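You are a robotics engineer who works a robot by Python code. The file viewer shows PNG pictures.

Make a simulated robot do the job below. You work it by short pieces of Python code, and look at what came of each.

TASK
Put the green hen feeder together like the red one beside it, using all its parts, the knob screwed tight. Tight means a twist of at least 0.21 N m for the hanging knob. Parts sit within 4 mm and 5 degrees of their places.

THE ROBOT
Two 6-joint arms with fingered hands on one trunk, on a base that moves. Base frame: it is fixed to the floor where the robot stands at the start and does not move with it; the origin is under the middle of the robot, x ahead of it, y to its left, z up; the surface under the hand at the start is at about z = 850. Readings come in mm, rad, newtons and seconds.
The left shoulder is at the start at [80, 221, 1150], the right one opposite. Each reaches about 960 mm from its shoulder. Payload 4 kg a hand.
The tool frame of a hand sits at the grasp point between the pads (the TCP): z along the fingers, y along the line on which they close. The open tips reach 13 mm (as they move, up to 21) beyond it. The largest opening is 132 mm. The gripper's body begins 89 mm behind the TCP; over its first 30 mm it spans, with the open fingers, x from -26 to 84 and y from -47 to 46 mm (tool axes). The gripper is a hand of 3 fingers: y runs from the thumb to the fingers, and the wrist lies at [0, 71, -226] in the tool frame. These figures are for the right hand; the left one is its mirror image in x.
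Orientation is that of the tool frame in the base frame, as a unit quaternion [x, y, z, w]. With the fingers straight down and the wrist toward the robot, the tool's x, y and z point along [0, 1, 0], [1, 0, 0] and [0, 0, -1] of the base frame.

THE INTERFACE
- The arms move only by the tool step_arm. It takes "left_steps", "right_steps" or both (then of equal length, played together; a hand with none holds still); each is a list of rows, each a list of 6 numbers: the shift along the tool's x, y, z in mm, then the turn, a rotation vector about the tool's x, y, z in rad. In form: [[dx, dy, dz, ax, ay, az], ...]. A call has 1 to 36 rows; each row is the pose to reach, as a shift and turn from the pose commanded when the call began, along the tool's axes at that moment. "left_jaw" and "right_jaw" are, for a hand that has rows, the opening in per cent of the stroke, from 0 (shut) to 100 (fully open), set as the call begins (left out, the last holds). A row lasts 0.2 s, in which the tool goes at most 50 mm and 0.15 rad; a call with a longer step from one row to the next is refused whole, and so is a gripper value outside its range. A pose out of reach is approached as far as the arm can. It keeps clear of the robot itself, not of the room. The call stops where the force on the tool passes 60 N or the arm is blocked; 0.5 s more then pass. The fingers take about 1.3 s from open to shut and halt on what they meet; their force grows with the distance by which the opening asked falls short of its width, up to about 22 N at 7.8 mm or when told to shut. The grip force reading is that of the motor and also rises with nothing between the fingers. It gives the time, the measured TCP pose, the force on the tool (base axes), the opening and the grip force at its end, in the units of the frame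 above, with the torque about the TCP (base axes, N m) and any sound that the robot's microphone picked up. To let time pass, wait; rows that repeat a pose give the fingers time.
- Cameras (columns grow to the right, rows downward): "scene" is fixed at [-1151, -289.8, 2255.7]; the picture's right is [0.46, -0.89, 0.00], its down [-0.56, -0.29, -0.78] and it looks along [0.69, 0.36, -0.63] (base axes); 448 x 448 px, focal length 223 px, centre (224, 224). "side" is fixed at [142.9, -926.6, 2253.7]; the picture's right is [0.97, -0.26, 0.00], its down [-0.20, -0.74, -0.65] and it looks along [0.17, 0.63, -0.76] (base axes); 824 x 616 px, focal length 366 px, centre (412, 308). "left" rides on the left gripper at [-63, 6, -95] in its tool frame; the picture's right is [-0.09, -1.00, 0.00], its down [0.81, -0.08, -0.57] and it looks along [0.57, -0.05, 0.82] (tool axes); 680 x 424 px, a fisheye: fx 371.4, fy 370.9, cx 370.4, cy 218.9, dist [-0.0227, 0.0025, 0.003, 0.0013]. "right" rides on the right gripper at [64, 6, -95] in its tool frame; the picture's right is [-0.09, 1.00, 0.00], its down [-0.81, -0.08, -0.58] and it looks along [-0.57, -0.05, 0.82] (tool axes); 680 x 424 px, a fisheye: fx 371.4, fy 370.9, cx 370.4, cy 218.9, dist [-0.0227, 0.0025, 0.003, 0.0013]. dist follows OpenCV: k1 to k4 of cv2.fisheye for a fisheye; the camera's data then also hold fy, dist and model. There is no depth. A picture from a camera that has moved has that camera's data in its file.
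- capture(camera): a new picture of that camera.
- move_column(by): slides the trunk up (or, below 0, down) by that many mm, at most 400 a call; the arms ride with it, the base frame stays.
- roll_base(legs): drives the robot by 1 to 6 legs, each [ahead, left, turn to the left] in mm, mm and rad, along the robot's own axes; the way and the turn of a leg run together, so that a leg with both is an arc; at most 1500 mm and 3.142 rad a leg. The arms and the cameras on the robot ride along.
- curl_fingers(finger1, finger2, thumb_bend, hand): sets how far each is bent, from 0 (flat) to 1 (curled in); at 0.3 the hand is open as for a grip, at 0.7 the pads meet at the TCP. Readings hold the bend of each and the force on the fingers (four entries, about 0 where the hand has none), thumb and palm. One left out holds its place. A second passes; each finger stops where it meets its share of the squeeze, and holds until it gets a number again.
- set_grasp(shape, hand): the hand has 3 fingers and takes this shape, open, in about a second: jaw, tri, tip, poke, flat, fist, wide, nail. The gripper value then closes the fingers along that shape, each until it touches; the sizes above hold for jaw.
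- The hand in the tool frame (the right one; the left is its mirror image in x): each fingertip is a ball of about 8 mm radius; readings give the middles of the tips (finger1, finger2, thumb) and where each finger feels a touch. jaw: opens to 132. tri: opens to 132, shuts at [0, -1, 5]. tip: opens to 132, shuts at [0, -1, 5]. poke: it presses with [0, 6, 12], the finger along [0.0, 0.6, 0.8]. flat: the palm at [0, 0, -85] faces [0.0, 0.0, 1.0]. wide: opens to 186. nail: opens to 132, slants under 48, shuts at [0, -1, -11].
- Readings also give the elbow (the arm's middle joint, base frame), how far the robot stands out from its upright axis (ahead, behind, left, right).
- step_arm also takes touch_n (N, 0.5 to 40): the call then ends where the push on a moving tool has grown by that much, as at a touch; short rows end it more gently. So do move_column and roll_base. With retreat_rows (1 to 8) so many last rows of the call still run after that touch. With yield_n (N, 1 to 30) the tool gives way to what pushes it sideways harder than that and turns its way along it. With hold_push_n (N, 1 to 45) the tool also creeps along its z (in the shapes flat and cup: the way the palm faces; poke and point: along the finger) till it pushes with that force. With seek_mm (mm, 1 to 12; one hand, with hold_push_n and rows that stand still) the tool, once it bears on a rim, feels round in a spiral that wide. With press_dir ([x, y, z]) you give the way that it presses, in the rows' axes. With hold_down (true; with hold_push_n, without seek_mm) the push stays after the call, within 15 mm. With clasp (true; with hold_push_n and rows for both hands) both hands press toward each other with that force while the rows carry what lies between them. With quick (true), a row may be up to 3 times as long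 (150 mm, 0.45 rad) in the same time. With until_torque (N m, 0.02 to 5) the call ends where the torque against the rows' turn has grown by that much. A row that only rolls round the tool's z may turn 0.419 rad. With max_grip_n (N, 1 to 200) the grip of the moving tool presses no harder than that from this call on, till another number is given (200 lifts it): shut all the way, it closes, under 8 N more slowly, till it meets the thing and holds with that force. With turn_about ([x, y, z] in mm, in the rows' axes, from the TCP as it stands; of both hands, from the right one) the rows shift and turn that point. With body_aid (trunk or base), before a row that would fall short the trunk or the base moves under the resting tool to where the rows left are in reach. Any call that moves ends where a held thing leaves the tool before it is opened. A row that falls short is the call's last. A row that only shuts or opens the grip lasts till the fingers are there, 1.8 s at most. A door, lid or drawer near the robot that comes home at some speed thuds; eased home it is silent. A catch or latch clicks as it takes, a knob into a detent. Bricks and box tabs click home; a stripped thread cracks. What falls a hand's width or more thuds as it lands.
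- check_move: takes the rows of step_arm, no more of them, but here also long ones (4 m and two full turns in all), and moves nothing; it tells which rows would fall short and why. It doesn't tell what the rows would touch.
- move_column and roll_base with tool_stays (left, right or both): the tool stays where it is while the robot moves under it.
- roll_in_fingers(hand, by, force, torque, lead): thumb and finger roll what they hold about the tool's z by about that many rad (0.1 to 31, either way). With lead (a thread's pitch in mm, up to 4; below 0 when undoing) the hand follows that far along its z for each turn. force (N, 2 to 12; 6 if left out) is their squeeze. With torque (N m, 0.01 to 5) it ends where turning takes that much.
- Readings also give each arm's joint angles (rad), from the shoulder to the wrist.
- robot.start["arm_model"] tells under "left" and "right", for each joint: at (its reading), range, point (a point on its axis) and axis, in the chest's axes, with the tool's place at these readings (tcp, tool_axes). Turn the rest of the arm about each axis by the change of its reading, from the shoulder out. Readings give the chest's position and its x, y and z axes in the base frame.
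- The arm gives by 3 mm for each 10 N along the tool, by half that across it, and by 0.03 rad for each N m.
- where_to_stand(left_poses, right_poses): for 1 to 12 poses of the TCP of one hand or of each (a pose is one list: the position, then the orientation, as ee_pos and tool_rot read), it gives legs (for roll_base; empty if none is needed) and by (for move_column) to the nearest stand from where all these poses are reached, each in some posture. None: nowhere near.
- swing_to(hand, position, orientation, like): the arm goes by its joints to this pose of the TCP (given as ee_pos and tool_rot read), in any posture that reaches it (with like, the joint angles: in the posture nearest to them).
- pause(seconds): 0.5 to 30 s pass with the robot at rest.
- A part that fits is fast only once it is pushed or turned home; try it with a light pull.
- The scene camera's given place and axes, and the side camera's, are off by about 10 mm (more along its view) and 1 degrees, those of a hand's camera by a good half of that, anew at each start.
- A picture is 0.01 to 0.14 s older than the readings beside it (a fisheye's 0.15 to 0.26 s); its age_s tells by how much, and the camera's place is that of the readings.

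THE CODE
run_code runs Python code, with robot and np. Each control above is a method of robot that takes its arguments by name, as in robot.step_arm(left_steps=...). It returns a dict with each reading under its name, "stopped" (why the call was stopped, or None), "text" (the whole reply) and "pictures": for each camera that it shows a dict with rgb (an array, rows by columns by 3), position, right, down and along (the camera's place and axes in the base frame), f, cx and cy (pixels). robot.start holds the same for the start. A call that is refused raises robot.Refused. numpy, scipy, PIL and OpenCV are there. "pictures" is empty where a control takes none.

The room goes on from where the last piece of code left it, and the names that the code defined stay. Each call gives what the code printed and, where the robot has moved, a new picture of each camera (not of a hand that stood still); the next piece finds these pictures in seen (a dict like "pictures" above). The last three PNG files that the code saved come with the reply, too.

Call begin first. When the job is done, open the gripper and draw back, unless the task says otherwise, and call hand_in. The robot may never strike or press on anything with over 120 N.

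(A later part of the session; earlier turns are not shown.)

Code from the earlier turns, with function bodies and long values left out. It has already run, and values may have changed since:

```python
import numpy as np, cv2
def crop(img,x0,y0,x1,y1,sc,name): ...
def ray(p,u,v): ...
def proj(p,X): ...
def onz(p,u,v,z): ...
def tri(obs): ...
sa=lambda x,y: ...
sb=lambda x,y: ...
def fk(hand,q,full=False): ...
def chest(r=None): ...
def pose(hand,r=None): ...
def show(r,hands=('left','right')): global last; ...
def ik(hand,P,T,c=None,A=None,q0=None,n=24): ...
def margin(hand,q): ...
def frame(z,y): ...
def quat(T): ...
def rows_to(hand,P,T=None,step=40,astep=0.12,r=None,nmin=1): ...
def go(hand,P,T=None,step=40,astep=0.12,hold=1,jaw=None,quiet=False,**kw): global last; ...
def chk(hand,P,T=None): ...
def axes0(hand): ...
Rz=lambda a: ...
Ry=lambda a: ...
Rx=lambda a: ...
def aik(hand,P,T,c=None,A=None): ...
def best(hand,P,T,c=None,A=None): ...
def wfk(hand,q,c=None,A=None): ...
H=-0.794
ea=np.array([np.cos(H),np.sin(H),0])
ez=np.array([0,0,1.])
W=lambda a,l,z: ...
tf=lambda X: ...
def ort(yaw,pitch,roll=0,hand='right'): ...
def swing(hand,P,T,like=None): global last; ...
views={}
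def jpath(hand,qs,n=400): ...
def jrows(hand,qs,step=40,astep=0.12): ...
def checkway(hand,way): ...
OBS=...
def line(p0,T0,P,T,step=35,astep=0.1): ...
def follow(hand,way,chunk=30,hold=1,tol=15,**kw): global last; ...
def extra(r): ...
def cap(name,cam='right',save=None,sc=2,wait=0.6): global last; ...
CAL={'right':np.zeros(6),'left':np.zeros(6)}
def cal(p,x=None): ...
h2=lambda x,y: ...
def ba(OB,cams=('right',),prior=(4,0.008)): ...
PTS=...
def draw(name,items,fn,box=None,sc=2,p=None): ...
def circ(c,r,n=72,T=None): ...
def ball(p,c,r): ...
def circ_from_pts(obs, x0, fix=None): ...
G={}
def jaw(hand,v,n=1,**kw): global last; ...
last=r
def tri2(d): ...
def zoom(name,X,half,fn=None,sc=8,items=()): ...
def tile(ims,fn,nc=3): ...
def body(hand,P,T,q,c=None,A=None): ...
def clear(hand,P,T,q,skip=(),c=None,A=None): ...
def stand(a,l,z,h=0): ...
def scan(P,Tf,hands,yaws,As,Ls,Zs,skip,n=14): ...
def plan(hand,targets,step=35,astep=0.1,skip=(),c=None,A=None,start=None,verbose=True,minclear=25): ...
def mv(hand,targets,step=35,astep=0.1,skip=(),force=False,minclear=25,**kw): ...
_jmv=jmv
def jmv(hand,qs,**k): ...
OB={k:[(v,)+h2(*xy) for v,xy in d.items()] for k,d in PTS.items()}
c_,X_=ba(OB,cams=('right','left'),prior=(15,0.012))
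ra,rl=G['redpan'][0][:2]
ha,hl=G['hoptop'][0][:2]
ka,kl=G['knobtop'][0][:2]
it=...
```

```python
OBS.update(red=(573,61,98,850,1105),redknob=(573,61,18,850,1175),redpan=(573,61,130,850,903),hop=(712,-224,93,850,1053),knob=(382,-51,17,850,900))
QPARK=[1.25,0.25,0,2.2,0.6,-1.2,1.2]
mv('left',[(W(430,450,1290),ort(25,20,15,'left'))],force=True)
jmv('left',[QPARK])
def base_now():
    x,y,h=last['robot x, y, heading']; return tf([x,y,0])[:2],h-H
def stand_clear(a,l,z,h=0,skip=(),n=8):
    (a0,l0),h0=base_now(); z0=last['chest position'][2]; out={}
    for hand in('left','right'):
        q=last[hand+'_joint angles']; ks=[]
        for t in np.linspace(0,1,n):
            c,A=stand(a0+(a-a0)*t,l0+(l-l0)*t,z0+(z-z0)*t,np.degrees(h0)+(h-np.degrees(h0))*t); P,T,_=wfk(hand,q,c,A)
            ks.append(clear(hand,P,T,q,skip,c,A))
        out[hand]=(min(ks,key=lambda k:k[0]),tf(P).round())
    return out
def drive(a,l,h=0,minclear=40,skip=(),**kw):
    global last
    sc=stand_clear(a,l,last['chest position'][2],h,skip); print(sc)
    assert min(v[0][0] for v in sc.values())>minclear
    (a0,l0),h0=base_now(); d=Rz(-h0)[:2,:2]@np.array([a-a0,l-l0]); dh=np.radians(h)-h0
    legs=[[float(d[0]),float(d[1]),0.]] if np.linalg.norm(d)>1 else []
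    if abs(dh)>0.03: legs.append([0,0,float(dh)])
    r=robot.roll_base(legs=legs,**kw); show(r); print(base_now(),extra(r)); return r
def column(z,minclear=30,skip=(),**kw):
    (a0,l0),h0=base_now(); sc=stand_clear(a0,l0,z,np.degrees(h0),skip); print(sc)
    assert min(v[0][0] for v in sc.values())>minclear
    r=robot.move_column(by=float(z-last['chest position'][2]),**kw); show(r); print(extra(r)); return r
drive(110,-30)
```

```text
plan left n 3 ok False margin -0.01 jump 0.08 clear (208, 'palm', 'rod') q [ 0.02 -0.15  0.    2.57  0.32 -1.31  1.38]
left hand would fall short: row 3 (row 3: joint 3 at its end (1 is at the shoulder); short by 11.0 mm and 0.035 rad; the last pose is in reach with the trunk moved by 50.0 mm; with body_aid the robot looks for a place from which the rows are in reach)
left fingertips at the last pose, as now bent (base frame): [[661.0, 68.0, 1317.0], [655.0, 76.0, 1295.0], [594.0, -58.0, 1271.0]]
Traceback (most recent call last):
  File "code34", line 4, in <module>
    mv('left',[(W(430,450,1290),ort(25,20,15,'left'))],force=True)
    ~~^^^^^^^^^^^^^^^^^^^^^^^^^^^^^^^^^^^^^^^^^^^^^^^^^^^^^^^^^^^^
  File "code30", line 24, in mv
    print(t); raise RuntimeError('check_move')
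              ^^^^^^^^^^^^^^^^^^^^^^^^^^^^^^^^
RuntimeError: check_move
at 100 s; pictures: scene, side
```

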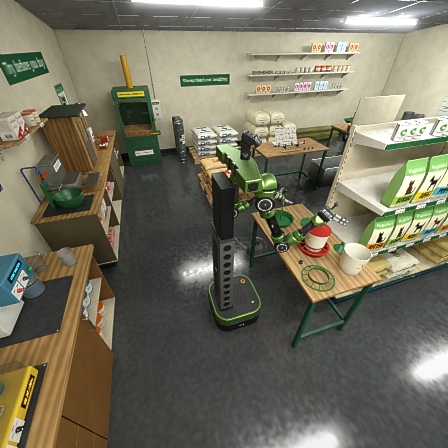

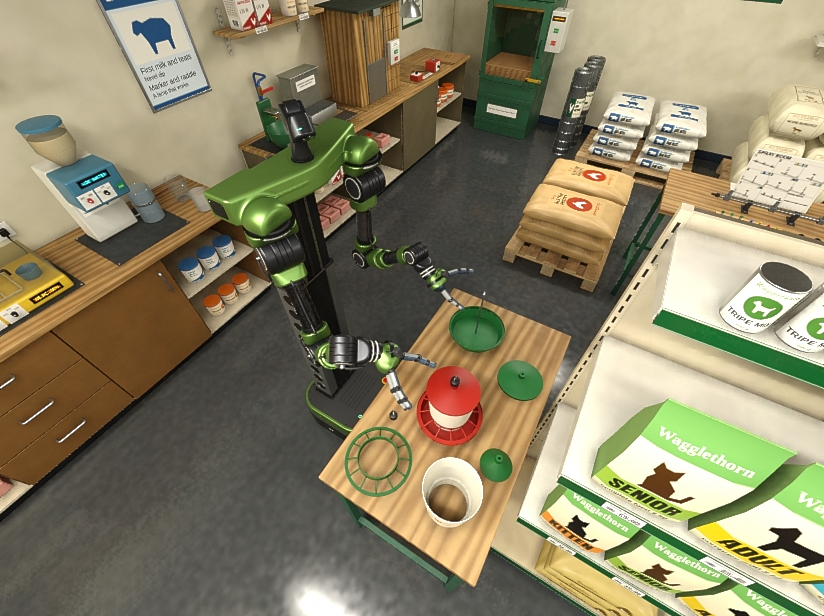

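```python
def base_now():
    x,y,h=last['robot x, y, heading']; return tf([x,y,0])[:2],h-H
def stand_clear(a,l,z,h=0,skip=(),n=8):
    (a0,l0),h0=base_now(); z0=last['chest position'][2]; out={}
    for hand in('left','right'):
        q=last[hand+'_joint angles']; ks=[]
        for t in np.linspace(0,1,n):
            c,A=stand(a0+(a-a0)*t,l0+(l-l0)*t,z0+(z-z0)*t,np.degrees(h0)+(h-np.degrees(h0))*t); P,T,_=wfk(hand,q,c,A)
            ks.append(clear(hand,P,T,q,skip,c,A))
        out[hand]=(min(ks,key=lambda k:k[0]),tf(P).round())
    return out
def drive(a,l,h=0,minclear=40,skip=(),**kw):
    global last
    sc=stand_clear(a,l,last['chest position'][2],h,skip); print(sc)
    assert min(v[0][0] for v in sc.values())>minclear
    (a0,l0),h0=base_now(); d=Rz(-h0)[:2,:2]@np.array([a-a0,l-l0]); dh=np.radians(h)-h0
    legs=[[float(d[0]),float(d[1]),0.]] if np.linalg.norm(d)>1 else []
    if abs(dh)>0.03: legs.append([0,0,float(dh)])
    r=robot.roll_base(legs=legs,**kw); show(r); print(base_now(),extra(r)); return r
def column(z,minclear=30,skip=(),**kw):
    (a0,l0),h0=base_now(); sc=stand_clear(a0,l0,z,np.degrees(h0),skip); print(sc)
    assert min(v[0][0] for v in sc.values())>minclear
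    r=robot.move_column(by=float(z-last['chest position'][2]),**kw); show(r); print(extra(r)); return r
jmv('left',[[-0.15,0.1,0,2.35,0.2,-1.2,1.3],QPARK])
drive(110,-30)
```

```text
jmv n 24 clear (196, 'palm', 'rod') min tcp z 1247 end [ 207.15  982.55 1368.61]
t 107.3 stopped None base [77.5, 214.3, -0.792] chest z 1527.9
  left [846.1, 541.5, 1371.2] [-0.173, 0.743, 0.231, 0.604] F [0.5, 0.0, -0.4] T [0.03, 0.01, -0.01] w 131.8 g 0.1 q [1.258, 0.257, 0.0, 2.21, 0.611, -1.216, 1.199]
{'left': ((222, 'fore', 'rod'), array([ 412.,  752., 1374.])), 'right': ((236, 'upper', 'ring'), array([ 725., -331., 1334.]))}
t 110.3 stopped None base [50.0, -101.5, -0.794] chest z 1528.8
  left [826.4, 228.6, 1371.4] [-0.173, 0.743, 0.231, 0.604] F [0.3, 0.7, 0.3] T [0.01, -0.01, 0.0] w 131.8 g 0.1 q [1.26, 0.257, 0.0, 2.21, 0.611, -1.216, 1.199]
  right [271.2, -754.5, 1333.1] [0.8, -0.333, 0.461, 0.194] F [0.2, 0.2, 0.3] T [0.02, 0.0, 0.02] w 131.8 g 0.1 q [0.415, 0.314, 0.0, 2.234, 1.042, -1.696, 1.374]
(array([107.44, -35.49]), 0.0) []
at 110 s; pictures: scene, right, left, side
```

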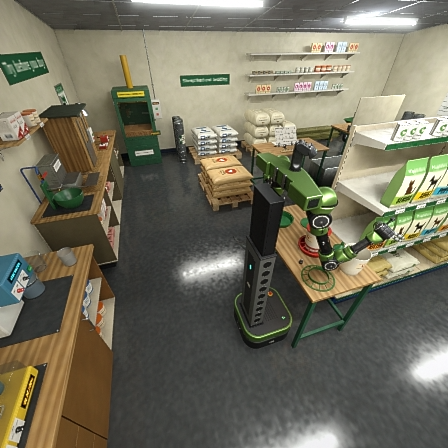

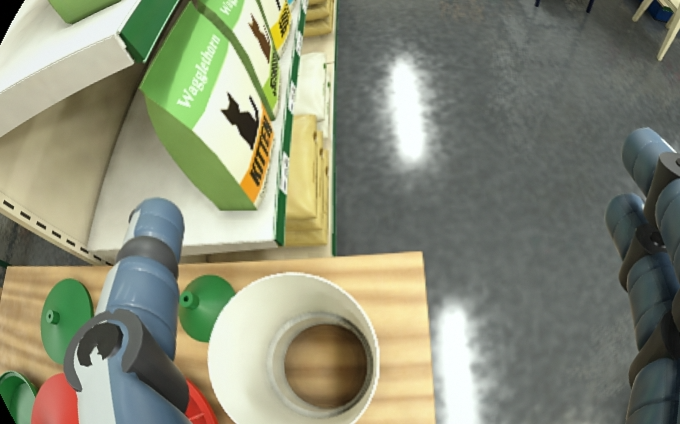

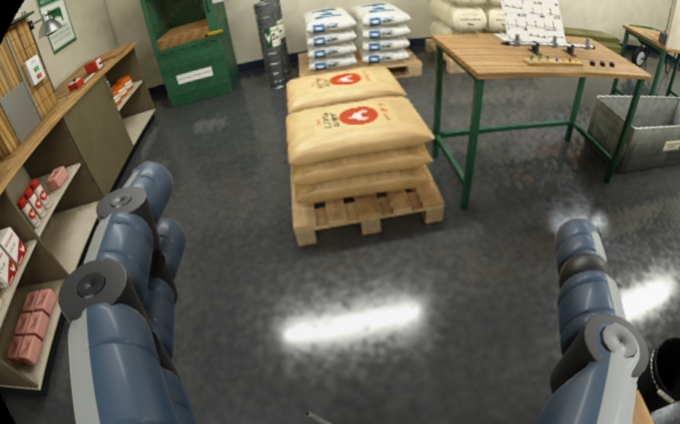

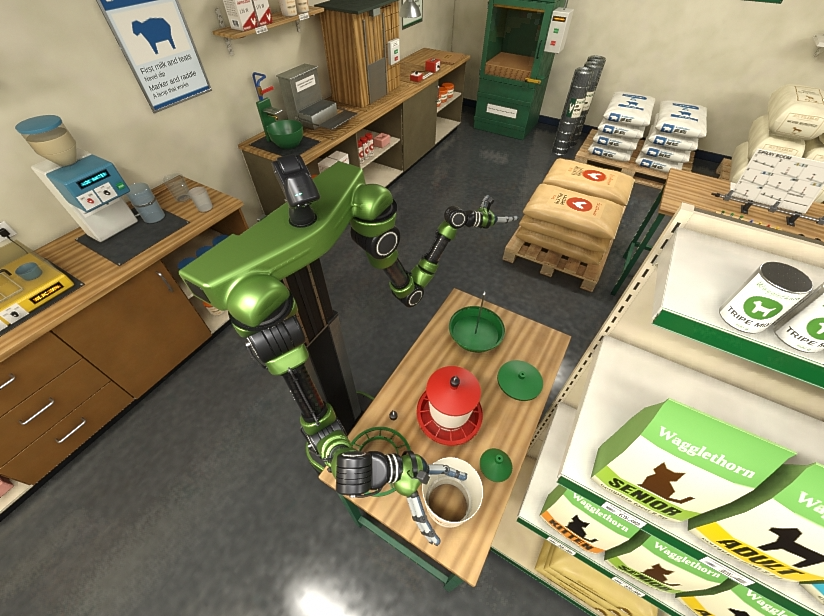

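```python
cap('r2'); 
draw('r2',[(circ(W(*G[k][0][:3]),G[k][0][3],60),(255,0,255)) for k in ('hoptop','conebase','conehubtop','lidrim')],'a.png')
jaw('right',42)
T=ort(-20,90)
for z in (1528,1490,1460):
    c,A=stand(107,-35,z); q,m=best('right',W(806,-16,916),T,c,A); print(z,q,m,clear('right',W(806,-16,916),T,q,('cone',),c,A) if q is not None else None)
way,ok=plan('right',[(W(760,-150,1230),ort(-10,60)),(W(790,-30,1100),T)])
```

```text
right jaw 42 w 55.1 g 0.0 tips [[11.9, 34.5, 4.1], [-12.3, 35.9, 5.3], [0.2, -35.9, 4.3]] ff [0.0, 0.0, 0.0, 0.0, 0.0, 0.0] bend [0.54, 0.54, 0.53] F [0.8, -0.3, 0.4] ["right joints allow a turn about the tool's z of: [1.571, -0.349]"]
1528 None -9 None
1490 [-0.28  0.82  0.    0.49  0.68 -0.97  1.91] 0.4531823379582644 (46, 'cam', 'shelf')
1460 [-0.28  0.76  0.    0.7   0.63 -1.09  2.01] 0.6612271445197118 (46, 'cam', 'shelf')
plan right n 13 ok True margin 0.31 jump 0.17 clear (62, 'cam', 'shelf') q [-0.27  0.67  0.    1.21  0.56 -1.44  2.24]
at 113 s; pictures: scene, right, side, a.png
```

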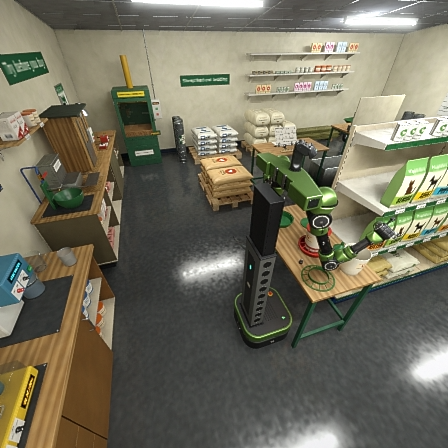

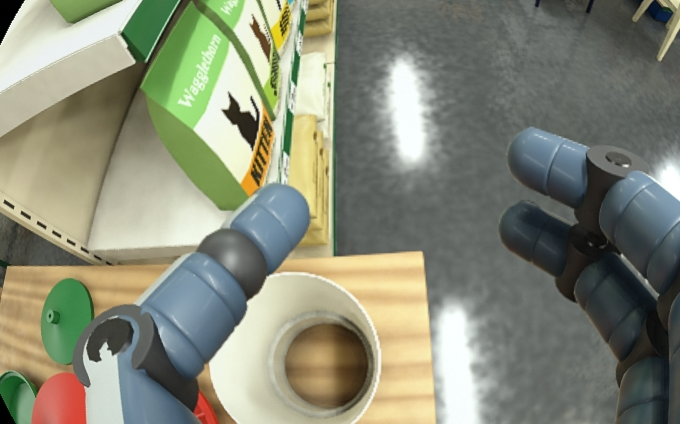

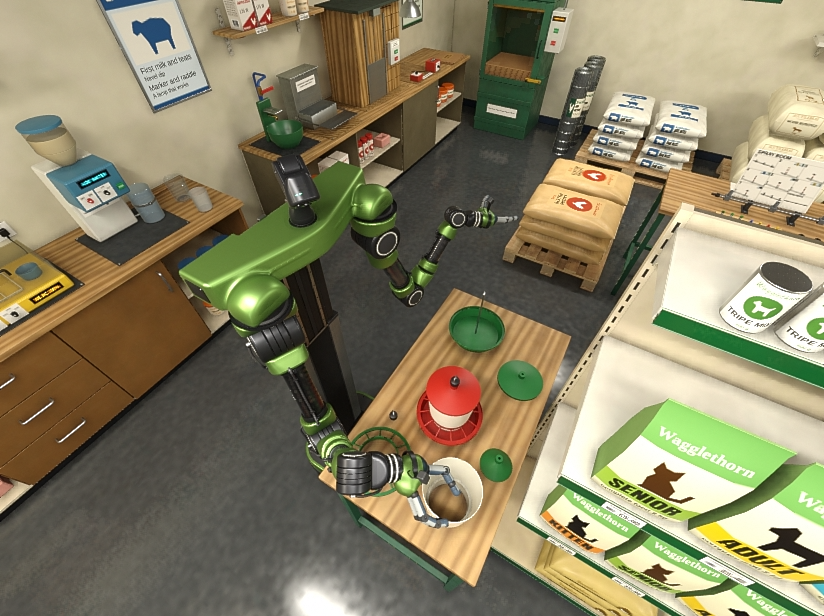

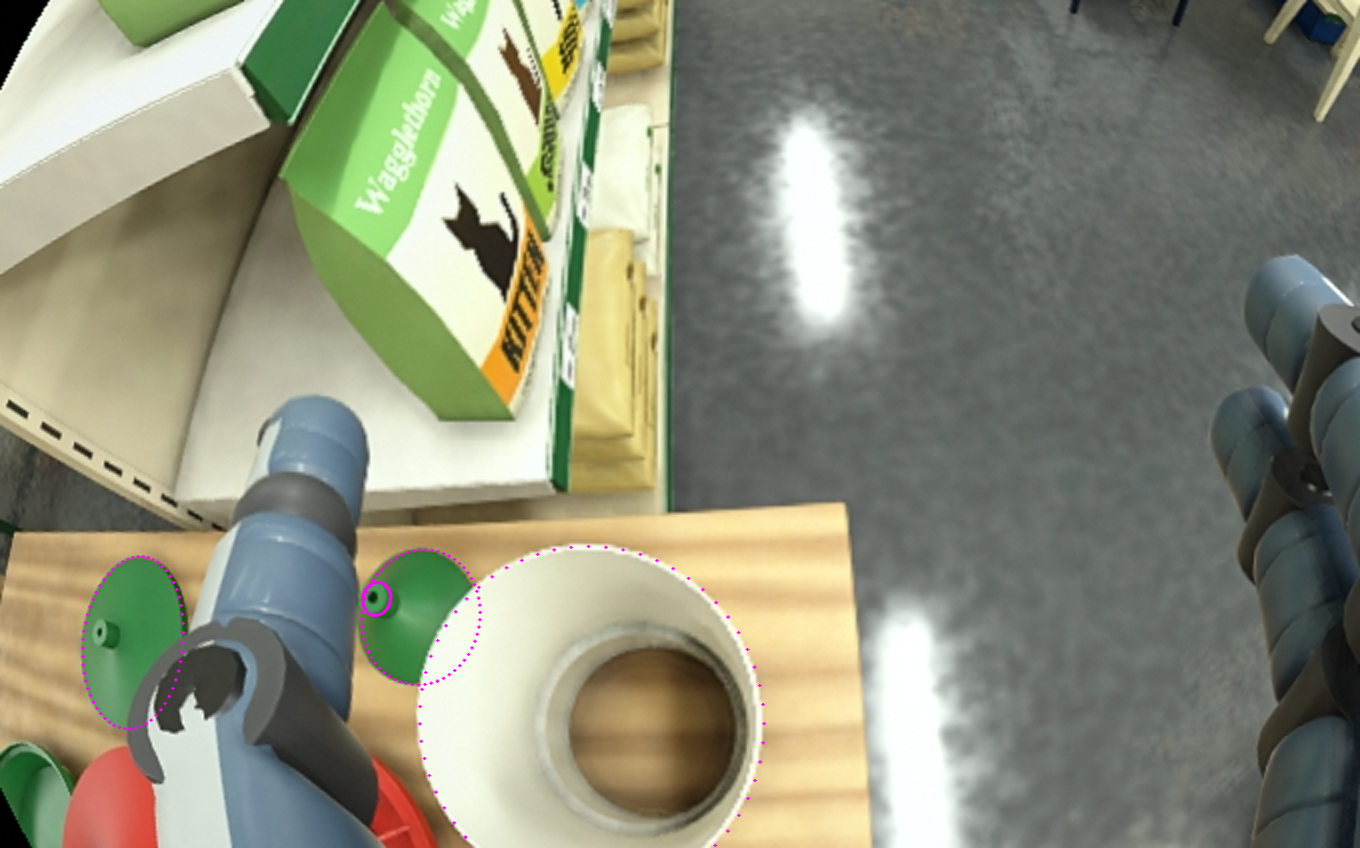

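```python
T=ort(-20,90)
mv('right',[(W(760,-150,1230),ort(-10,60)),(W(795,-25,1120),T)])
column(1465)
mv('right',[(W(806,-15.6,965),T)],skip=('cone',))
cap('c1')
draw('c1',[(circ(W(806.2,-15.6,921.5),13.1,24),(255,0,255)),(circ(W(806.2,-15.6,850),60,60),(255,0,255))],'a.png')
```

```text
plan right n 13 ok True margin 0.31 jump 0.16 clear (57, 'cam', 'shelf') q [-0.28  0.7   0.    1.21  0.56 -1.47  2.26]
t 116.2 stopped None base [50.0, -101.5, -0.794] chest z 1528.2
  right [539.5, -584.8, 1118.7] [0.841, -0.542, -0.001, 0.002] F [-0.2, -0.1, -0.1] T [0.04, 0.03, 0.0] w 55.5 g 0.1 q [-0.278, 0.693, 0.0, 1.232, 0.55, -1.482, 2.272]
{'left': ((196, 'fore', 'rod'), array([ 407.,  746., 1311.])), 'right': ((63, 'cam', 'shelf'), array([ 789.,  -25., 1061.]))}
t 117.7 stopped None base [50.0, -101.5, -0.794] chest z 1466.5
  left [824.8, 228.8, 1308.2] [-0.173, 0.743, 0.231, 0.604] F [0.2, 0.9, 0.7] T [-0.01, 0.0, 0.02] w 131.8 g 0.0 q [1.262, 0.255, 0.0, 2.213, 0.613, -1.216, 1.197]
  right [540.4, -583.4, 1056.6] [0.841, -0.542, -0.001, 0.002] F [0.6, -0.6, 0.7] T [0.02, 0.01, 0.02] w 55.5 g 0.1 q [-0.276, 0.691, 0.0, 1.23, 0.55, -1.48, 2.271]
[]
plan right n 3 ok True margin 0.61 jump 0.12 clear (46, 'cam', 'shelf') q [-0.28  0.71  0.    0.91  0.59 -1.23  2.11]
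t 118.9 stopped None base [50.0, -101.5, -0.794] chest z 1466.5
  right [554.3, -585.4, 963.7] [0.841, -0.542, 0.0, -0.002] F [1.1, 0.9, -0.5] T [0.0, 0.0, -0.02] w 55.5 g 0.0 q [-0.283, 0.703, 0.0, 0.935, 0.586, -1.237, 2.121]
at 119 s; pictures: scene, right, left, side, a.png
```

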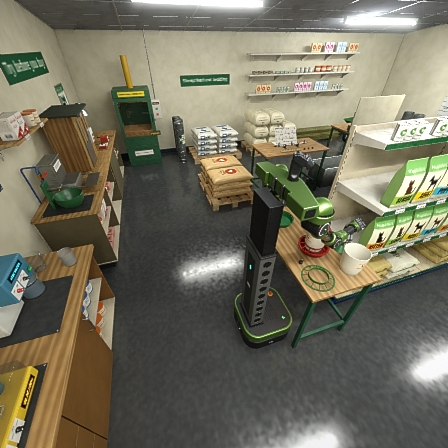

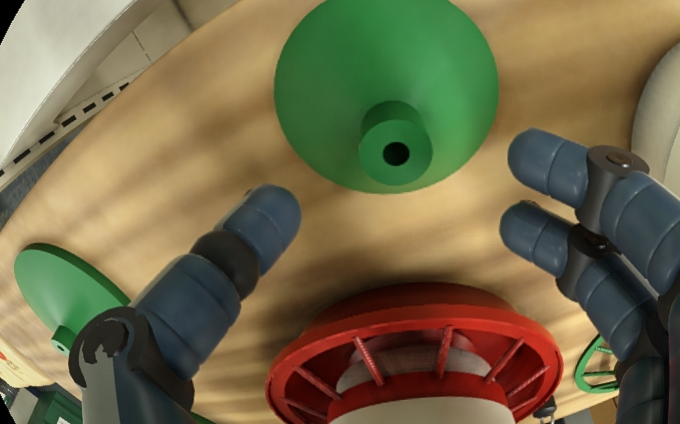

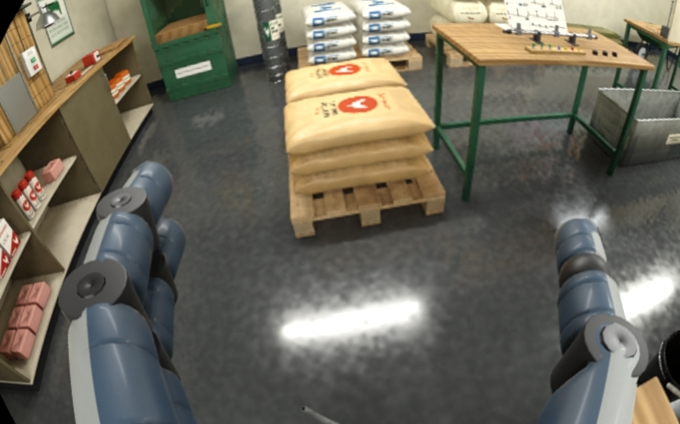

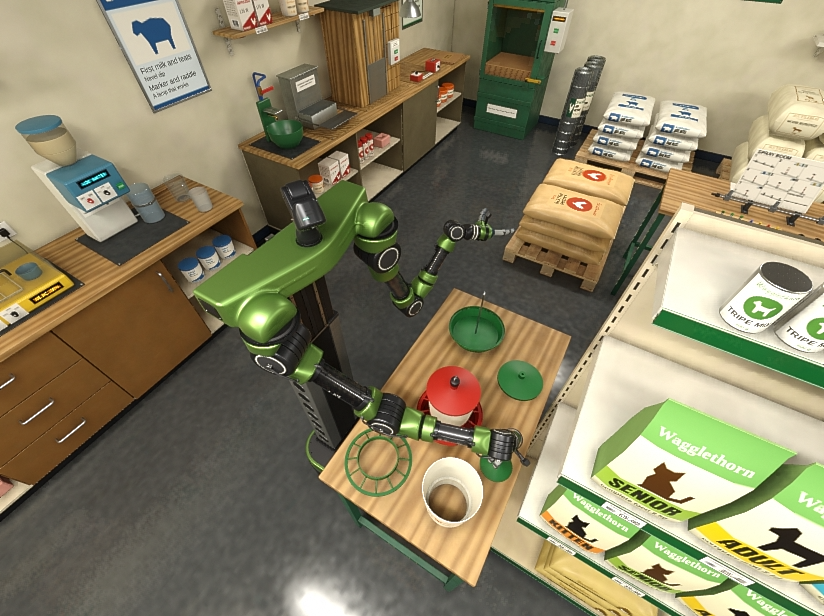

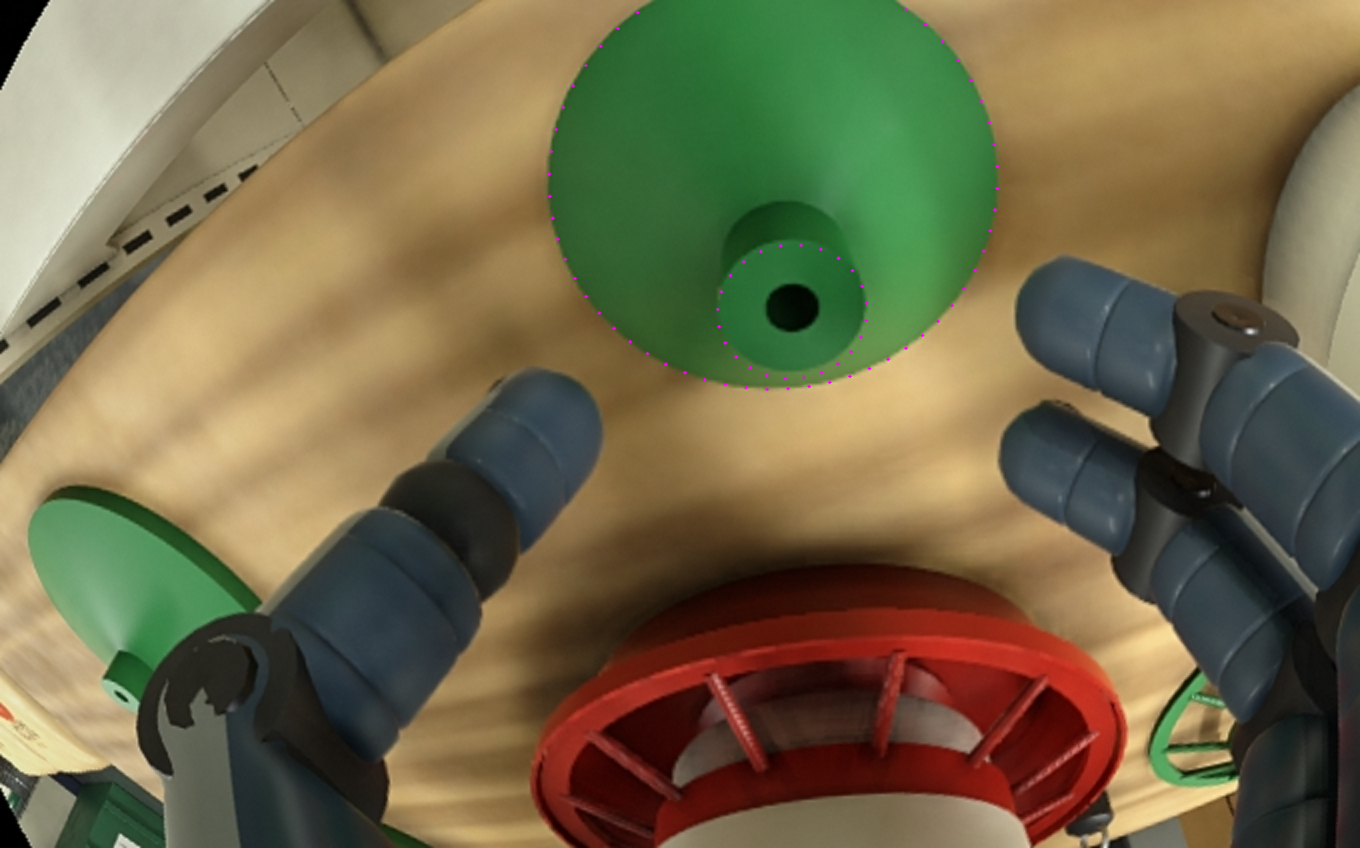

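```python
Pc=W(805.9,-15.6,917)-T[:,1]*1.5
mv('right',[(Pc,T)],step=12,skip=('cone',),hold=2)
print(tf(pose('right')[0]),tf(Pc))
r=jaw('right',0,n=2,max_grip_n=12)
print(r['text'])
cap('c2',save='a.png')
```

```text
plan right n 4 ok True margin 0.68 jump 0.07 clear (45, 'cam', 'shelf') q [-0.29  0.75  0.    0.71  0.63 -1.09  2.01]
t 120.7 stopped None base [50.0, -101.5, -0.794] chest z 1466.5
  right [555.7, -585.6, 918.2] [0.841, -0.542, -0.001, -0.003] F [1.0, -0.4, 0.5] T [0.0, -0.03, -0.03] w 55.5 g 0.0 q [-0.284, 0.733, 0.0, 0.747, 0.623, -1.105, 2.023]
[807.17 -14.2  918.2 ] [806.41 -14.19 917.  ]
right jaw 0 w 17.4 g 5.5 tips [[11.8, 12.9, 6.6], [-12.4, 20.1, 4.8], [0.2, -17.5, 3.6]] ff [1.7, 0.3, 0.1, 0.0, 2.3, 0.1] bend [0.67, 0.63, 0.64] F [-0.3, 0.8, -0.6] ["right joints allow a turn about the tool's z of: [0.698, -0.349]"]
t: 123.1
left_ee_pos: [825.7, 228.6, 1307.7]
left_tool_rot: [-0.173, 0.743, 0.231, 0.604]
left_wrist_force: [-1.4, 0.1, -0.2]
left_mean force: [-0.07, -0.13, -0.04]
left_ft_torque: [-0.01, 0.01, -0.01]
left_gripper_width: 131.8
left_grip_force: 0.1
left_shape: jaw
left_bend: [0.3, 0.3, 0.3]
left_finger forces: [0.0, 0.1, 0.0, 0.0, 0.1, 0.1]
left_fingertips: [[-12.0, 73.4, 5.9], [11.9, 74.3, 5.0], [0.6, -74.7, 4.2]]
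left_joint angles: [1.262, 0.253, 0.0, 2.213, 0.613, -1.215, 1.197]
left_elbow: [381.0, 54.6, 1113.6]
right_ee_pos: [555.6, -585.6, 918.3]
right_tool_rot: [0.841, -0.542, 0.0, -0.002]
right_wrist_force: [-0.3, 0.8, -0.6]
right_mean force: [0.26, -0.07, -0.09]
right_ft_torque: [0.0, 0.03, -0.01]
right_gripper_width: 17.4
right_grip_force: 5.5
right_shape: jaw
right_bend: [0.67, 0.63, 0.64]
right_finger forces: [1.7, 0.3, 0.1, 0.0, 2.3, 0.1]
right_fingertips: [[11.8, 12.9, 6.6], [-12.4, 20.1, 4.8], [0.2, -17.5, 3.6]]
right_touch: [[7.3, 8.0, 6.3], [-9.5, 13.5, 5.1], [-0.1, -10.6, 4.2]]
right_joint angles: [-0.284, 0.733, 0.0, 0.749, 0.623, -1.105, 2.025]
right_elbow: [195.8, -449.3, 1215.4]
right joints allow a turn about the tool's z of: [0.698, -0.349]
trunk travel left (down, up): [-718.0, 122.0]
robot x, y, heading: [50.0, -101.5, -0.794]
stands out: [783.0, 290.0, 815.0, 308.0]
chest position: [55.3, -102.9, 1466.5]
chest axes: [[0.7003, -0.7138, -0.0024], [0.7138, 0.7003, -0.0015], [0.0027, -0.0007, 1.0]]
at 124 s; pictures: scene, right, side, a.png
```

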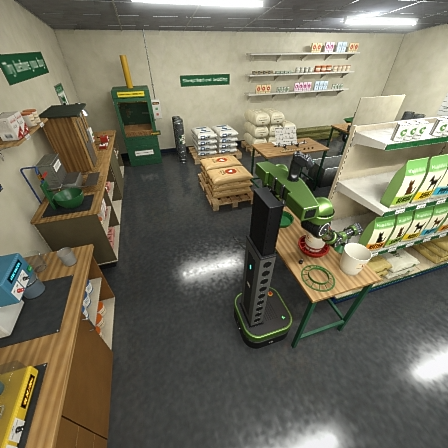

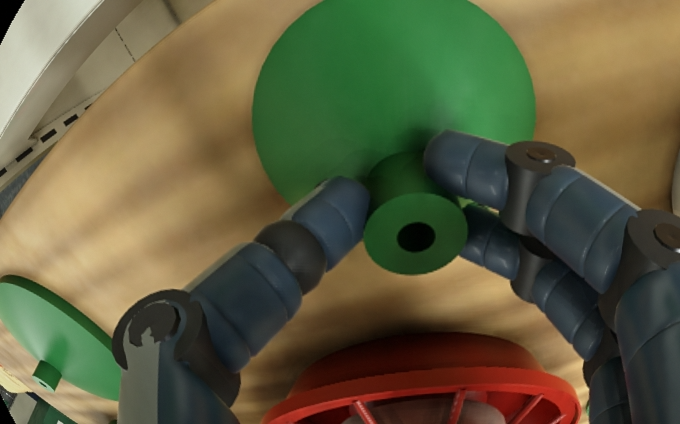

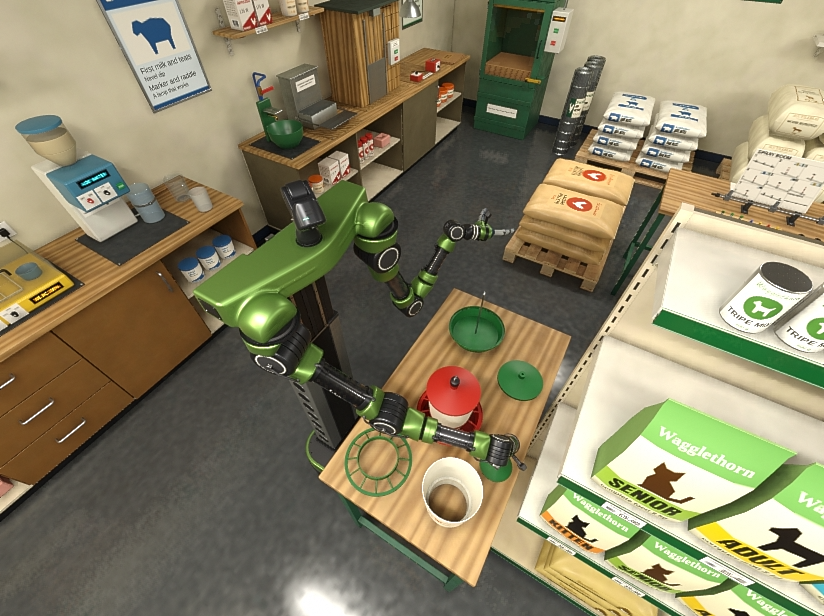

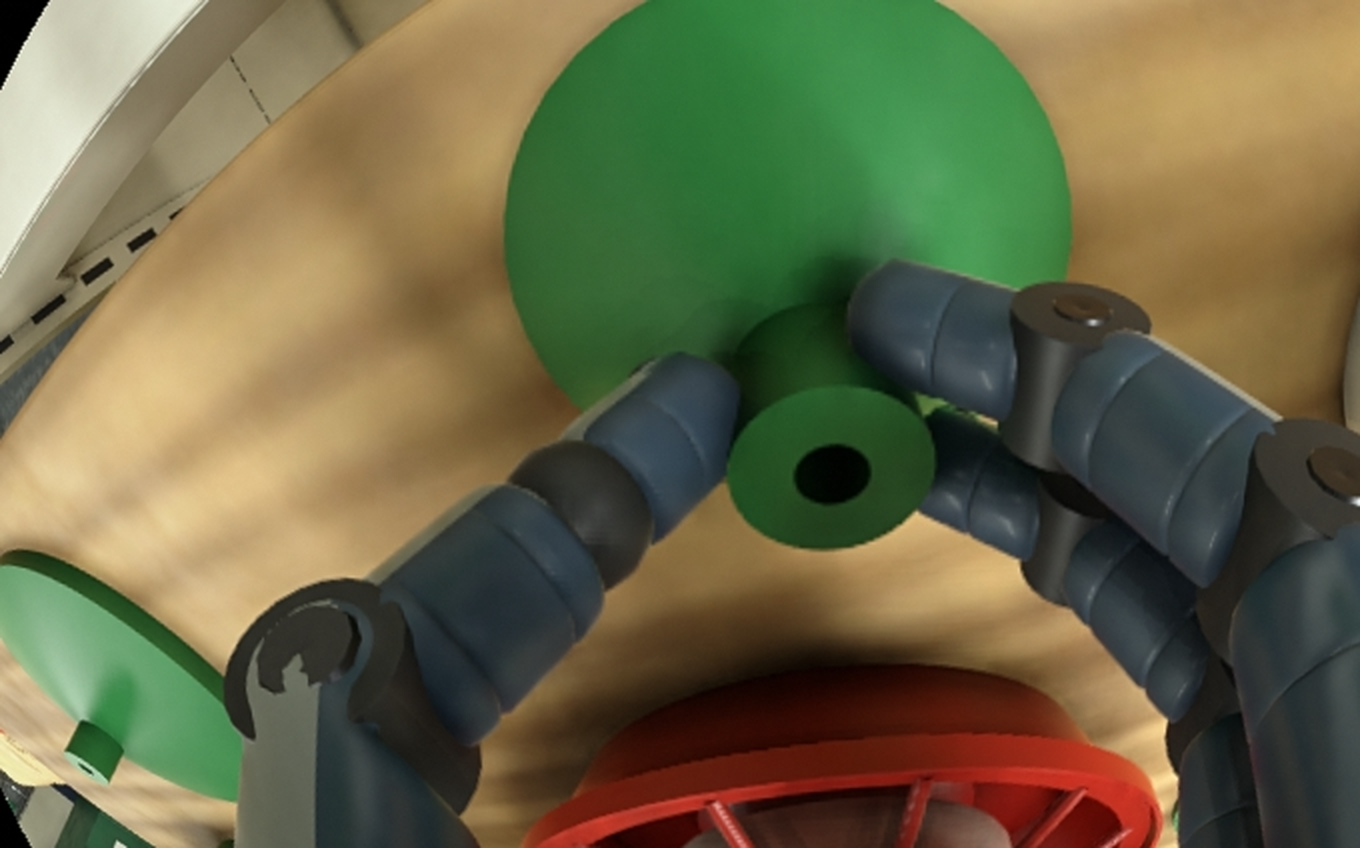

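```python
def intool(hand,X,r=None):
    P,T=pose(hand,r); return T.T@(np.array(X)-P)
def grip(hand,r=None):
    r=r or last
    print(hand,'w',r[hand+'_gripper_width'],'g',r[hand+'_grip_force'],'tips',r[hand+'_fingertips'],'ff',r[hand+'_finger forces'],'touch',r.get(hand+'_touch'),'F',r.get(hand+'_mean force',r[hand+'_wrist_force']),'T',r[hand+'_ft_torque'])
X=onz(cal(views['c2']),*h2(832,473),921.5); print(tf(X),intool('right',X))
X=onz(cal(views['c1']),*h2(792,307),921.5); print(tf(X))
grip('right')
P,T_=pose('right'); p=cal(views['c2'])
draw('c2',[(ball(p,P+T_@np.array(t),7.5),(255,255,0)) for t in last['right_fingertips']]+[(circ(W(806,-15.6,921.5),13.1,24),(255,0,255)),(circ(W(806,-15.6,850),60,60),(255,0,255))],'a.png')
```

```text
[806.   -17.57 921.5 ] [ 0.14  3.37 -3.31]
[807.49 -16.09 921.5 ]
right w 17.0 g 8.4 tips [[12.3, 13.1, 5.5], [-11.7, 19.2, 5.0], [-0.6, -17.5, 4.2]] ff [3.9, 3.5, 0.0, 0.1, 7.6, 0.1] touch [[7.4, 8.8, 4.9], [-9.3, 14.3, 5.5], [0.3, -9.5, 3.6]] F [0.37, -0.13, 0.06] T [0.0, 0.02, -0.02]
at 124 s; pictures: a.png
```

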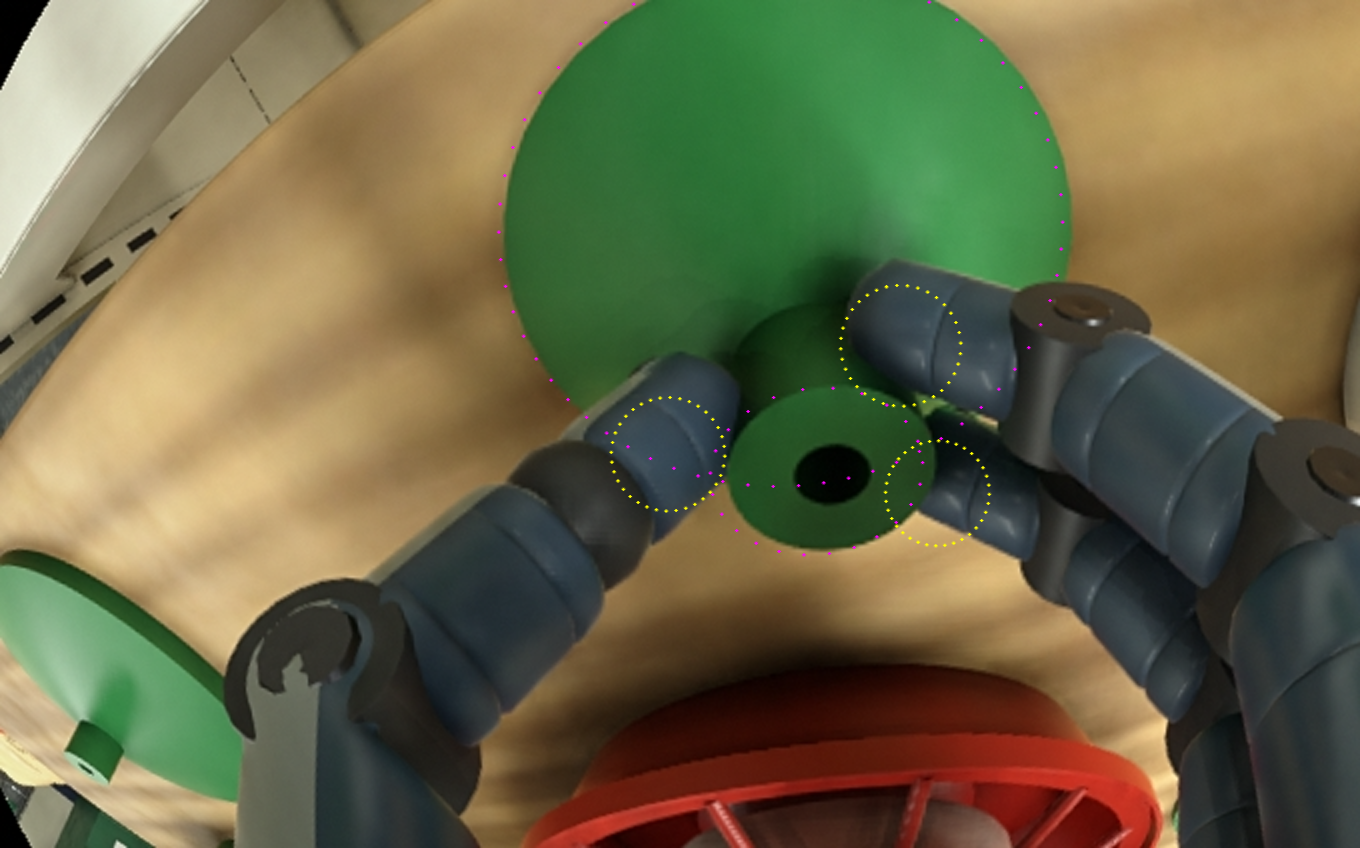

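```python
DEL={'right':np.array([4.3,1.3,0.]),'left':np.zeros(3)}
P,_=pose('right')
mv('right',[(P+ez*25,T)],step=8,skip=('cone',))
last=robot.pause(seconds=1); grip('right')
mv('right',[(P+ez*120-ea*10,T)],step=25,skip=('cone',))
cap('c3'); grip('right')
```

```text
plan right n 4 ok True margin 0.71 jump 0.03 clear (45, 'cam', 'shelf') q [-0.29  0.73  0.    0.83  0.6  -1.16  2.07]
t 125.0 stopped None base [50.0, -101.5, -0.794] chest z 1466.5
  right [555.4, -585.6, 942.1] [0.843, -0.538, -0.002, 0.002] F [0.2, -0.3, -0.9] T [-0.03, 0.0, 0.02] w 16.9 g 8.7 q [-0.286, 0.721, 0.0, 0.846, 0.595, -1.182, 2.075]
right w 16.9 g 8.8 tips [[12.3, 13.1, 5.5], [-11.7, 19.2, 5.0], [-0.4, -16.2, 3.7]] ff [4.0, 3.7, 0.1, 0.1, 7.8, 0.1] touch [[6.6, 8.5, 5.6], [-9.1, 14.0, 5.1], [0.0, -9.9, 3.0]] F [0.21, -0.09, -0.47] T [0.0, -0.01, 0.0]
plan right n 4 ok True margin 0.59 jump 0.09 clear (47, 'cam', 'shelf') q [-0.29  0.7   0.    1.15  0.55 -1.41  2.24]
t 127.3 stopped None base [50.0, -101.5, -0.794] chest z 1466.5
  right [546.9, -579.0, 1038.8] [0.841, -0.541, 0.005, 0.001] F [-0.6, -0.5, -1.1] T [-0.01, -0.01, 0.03] w 17.3 g 8.4 q [-0.291, 0.682, 0.0, 1.192, 0.548, -1.424, 2.251]
right w 17.3 g 8.1 tips [[12.3, 13.1, 5.5], [-11.7, 19.2, 5.0], [-0.4, -16.2, 3.7]] ff [3.9, 3.8, 0.0, 0.0, 7.7, 0.0] touch [[6.3, 8.1, 5.1], [-9.0, 13.6, 4.6], [0.5, -9.7, 3.8]] F [-0.23, 0.08, -0.06] T [-0.03, 0.02, -0.02]
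at 128 s; pictures: scene, right, side
```

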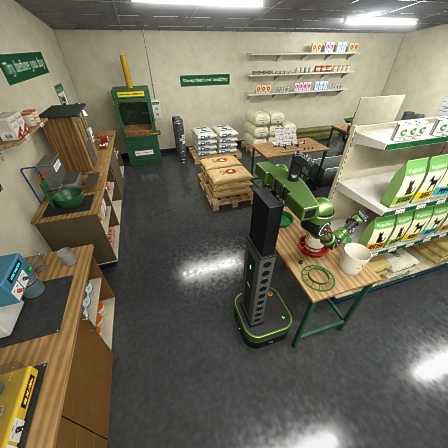

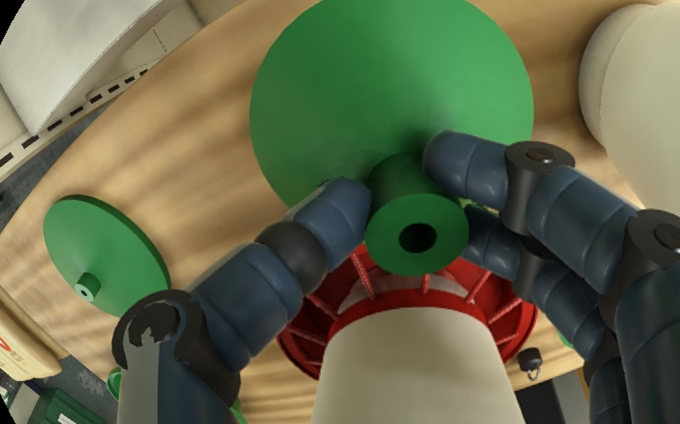

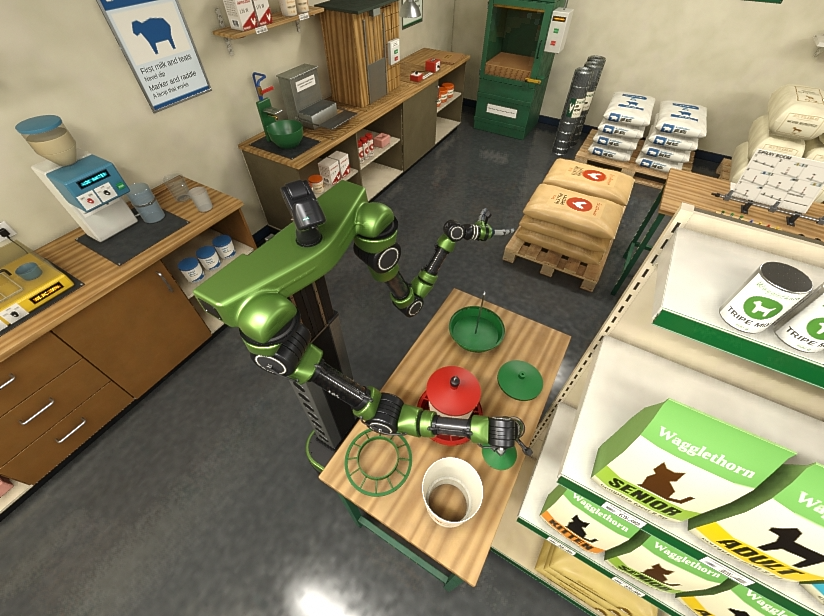

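```python
column(1580,skip=('cone',))
del OBS['cone']
def scanpath(poses,hands,yaws,As,Ls,Zs,skip=(),n=12,Hs=(0,)):
    res=[]
    for hand in hands:
      for yaw in yaws:
        ps=poses(yaw,hand)
        for a in As:
          for l in Ls:
            for z in Zs:
              for h in Hs:
                c,A=stand(a,l,z,h); sols=[aik(hand,P,T,c,A) for P,T in ps]
                if not all(sols): continue
                for q in sols[0]:
                    qs=[q]
                    for o in sols[1:]: qs.append(min(o,key=lambda z_:np.abs(z_-qs[-1]).sum()))
                    m=min(min(margin(hand,x),x[3]-0.3,abs(x[5]),x[1]+0.6) for x in qs); j=max([0]+[np.abs(x-y).max() for x,y in zip(qs[:-1],qs[1:])])
                    if m>0.15 and j<1.2: res.append((m,hand,yaw,a,l,z,h,qs,ps))
    res.sort(key=lambda x:-x[0]); seen_=set()
    for m,hand,yaw,a,l,z,h,qs,ps in res:
        if (hand,yaw) in seen_: continue
        c,A=stand(a,l,z,h); cl=min((clear(hand,P,T,q,skip,c,A) for (P,T),q in zip(ps,qs)),key=lambda k:k[0])
        if cl[0]<5: continue
        seen_.add((hand,yaw)); print(round(m,2),hand,'yaw',yaw,'stand',a,l,z,h,cl,qs[0],qs[-1])
        if len(seen_)>=n: break
scanpath(lambda y,h:[(W(380,260,914),ort(y,60,180,h)),(W(380,260,1230),ort(y,60,180,h)),(W(493,499,1230),ort(y,60,180,h)),(W(493,499,916),ort(y,60,180,h))],('left','right'),range(-90,120,15),(-250,-150,-50),range(0,601,100),(1400,1500,1580))
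```

```text
{'left': ((197, 'fore', 'rod'), array([ 407.,  746., 1425.])), 'right': ((63, 'cam', 'shelf'), array([ 789.,  -17., 1155.]))}
t 129.8 stopped None base [50.0, -101.5, -0.794] chest z 1578.9
  left [824.7, 227.2, 1420.1] [-0.173, 0.743, 0.231, 0.604] F [-0.4, 0.3, -0.1] T [0.01, -0.01, -0.01] w 131.8 g 0.1 q [1.262, 0.253, 0.0, 2.213, 0.613, -1.216, 1.197]
  right [546.2, -578.1, 1150.0] [0.841, -0.541, 0.004, 0.001] F [-0.3, -0.9, -0.3] T [0.0, 0.02, -0.01] w 17.3 g 8.7 q [-0.291, 0.681, 0.0, 1.194, 0.548, -1.426, 2.253]
[]
0.46 left yaw -60 stand -150 400 1580 0 (21, 'palm', 'rod') [-0.72  0.23  0.    1.1  -0.77 -0.79 -1.3 ] [-0.13  0.24  0.    1.09 -0.19 -0.5  -2.17]
0.46 left yaw -75 stand -50 500 1580 0 (21, 'palm', 'rod') [-0.96  0.24  0.    1.1  -0.76 -0.77 -1.32] [-0.34  0.06  0.    1.33 -0.1  -0.55 -2.28]
0.4 right yaw 45 stand -250 600 1500 0 (21, 'palm', 'rod') [ 0.34  0.18  0.    1.41  0.09 -0.75 -2.54] [-0.17  0.48  0.    0.98 -0.48 -0.71 -1.75]
0.39 left yaw -90 stand -50 600 1500 0 (21, 'palm', 'rod') [-1.01  0.43  0.    1.05 -0.52 -0.76 -1.7 ] [-0.48  0.18  0.    1.42  0.05 -0.75 -2.48]
0.36 right yaw 30 stand -250 600 1500 0 (21, 'palm', 'rod') [ 0.26  0.14  0.    1.46 -0.26 -0.79 -2.06] [-0.23  0.5   0.    0.95 -0.71 -0.89 -1.37]
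0.35 left yaw -45 stand -150 300 1580 0 (21, 'palm', 'rod') [-0.62  0.08  0.    1.3  -0.8  -0.93 -1.2 ] [ 0.02  0.19  0.    1.16 -0.34 -0.55 -1.97]
0.31 right yaw 60 stand -250 500 1500 0 (21, 'palm', 'rod') [ 0.18  0.17  0.    1.43  0.21 -0.77 -2.69] [-0.28  0.59  0.    0.79 -0.37 -0.58 -1.92]
0.3 right yaw 15 stand -250 600 1500 0 (21, 'palm', 'rod') [ 0.18  0.14  0.    1.47 -0.55 -0.93 -1.64] [-0.29  0.55  0.    0.86 -0.83 -1.09 -1.07]
0.28 right yaw 75 stand -150 300 1500 0 (21, 'palm', 'rod') [-0.25 -0.04  0.    1.68  0.02 -0.79 -2.44] [-0.61  0.6   0.    0.77 -0.45 -0.61 -1.8 ]
0.27 left yaw -30 stand -150 200 1580 0 (21, 'palm', 'rod') [-0.48 -0.02  0.    1.42 -0.82 -1.02 -1.11] [ 0.17  0.2   0.    1.15 -0.47 -0.59 -1.78]
0.26 left yaw -15 stand -150 0 1580 0 (21, 'palm', 'rod') [ 0.   -0.12  0.    1.52 -0.75 -0.87 -1.3 ] [ 0.5   0.42  0.    0.84 -0.47 -0.47 -1.8 ]
0.2 left yaw 0 stand -150 0 1580 0 (21, 'palm', 'rod') [-0.09 -0.07  0.    1.47 -0.85 -1.13 -1.01] [ 0.43  0.41  0.    0.85 -0.77 -0.66 -1.32]
at 130 s; pictures: scene, right, left, side
```

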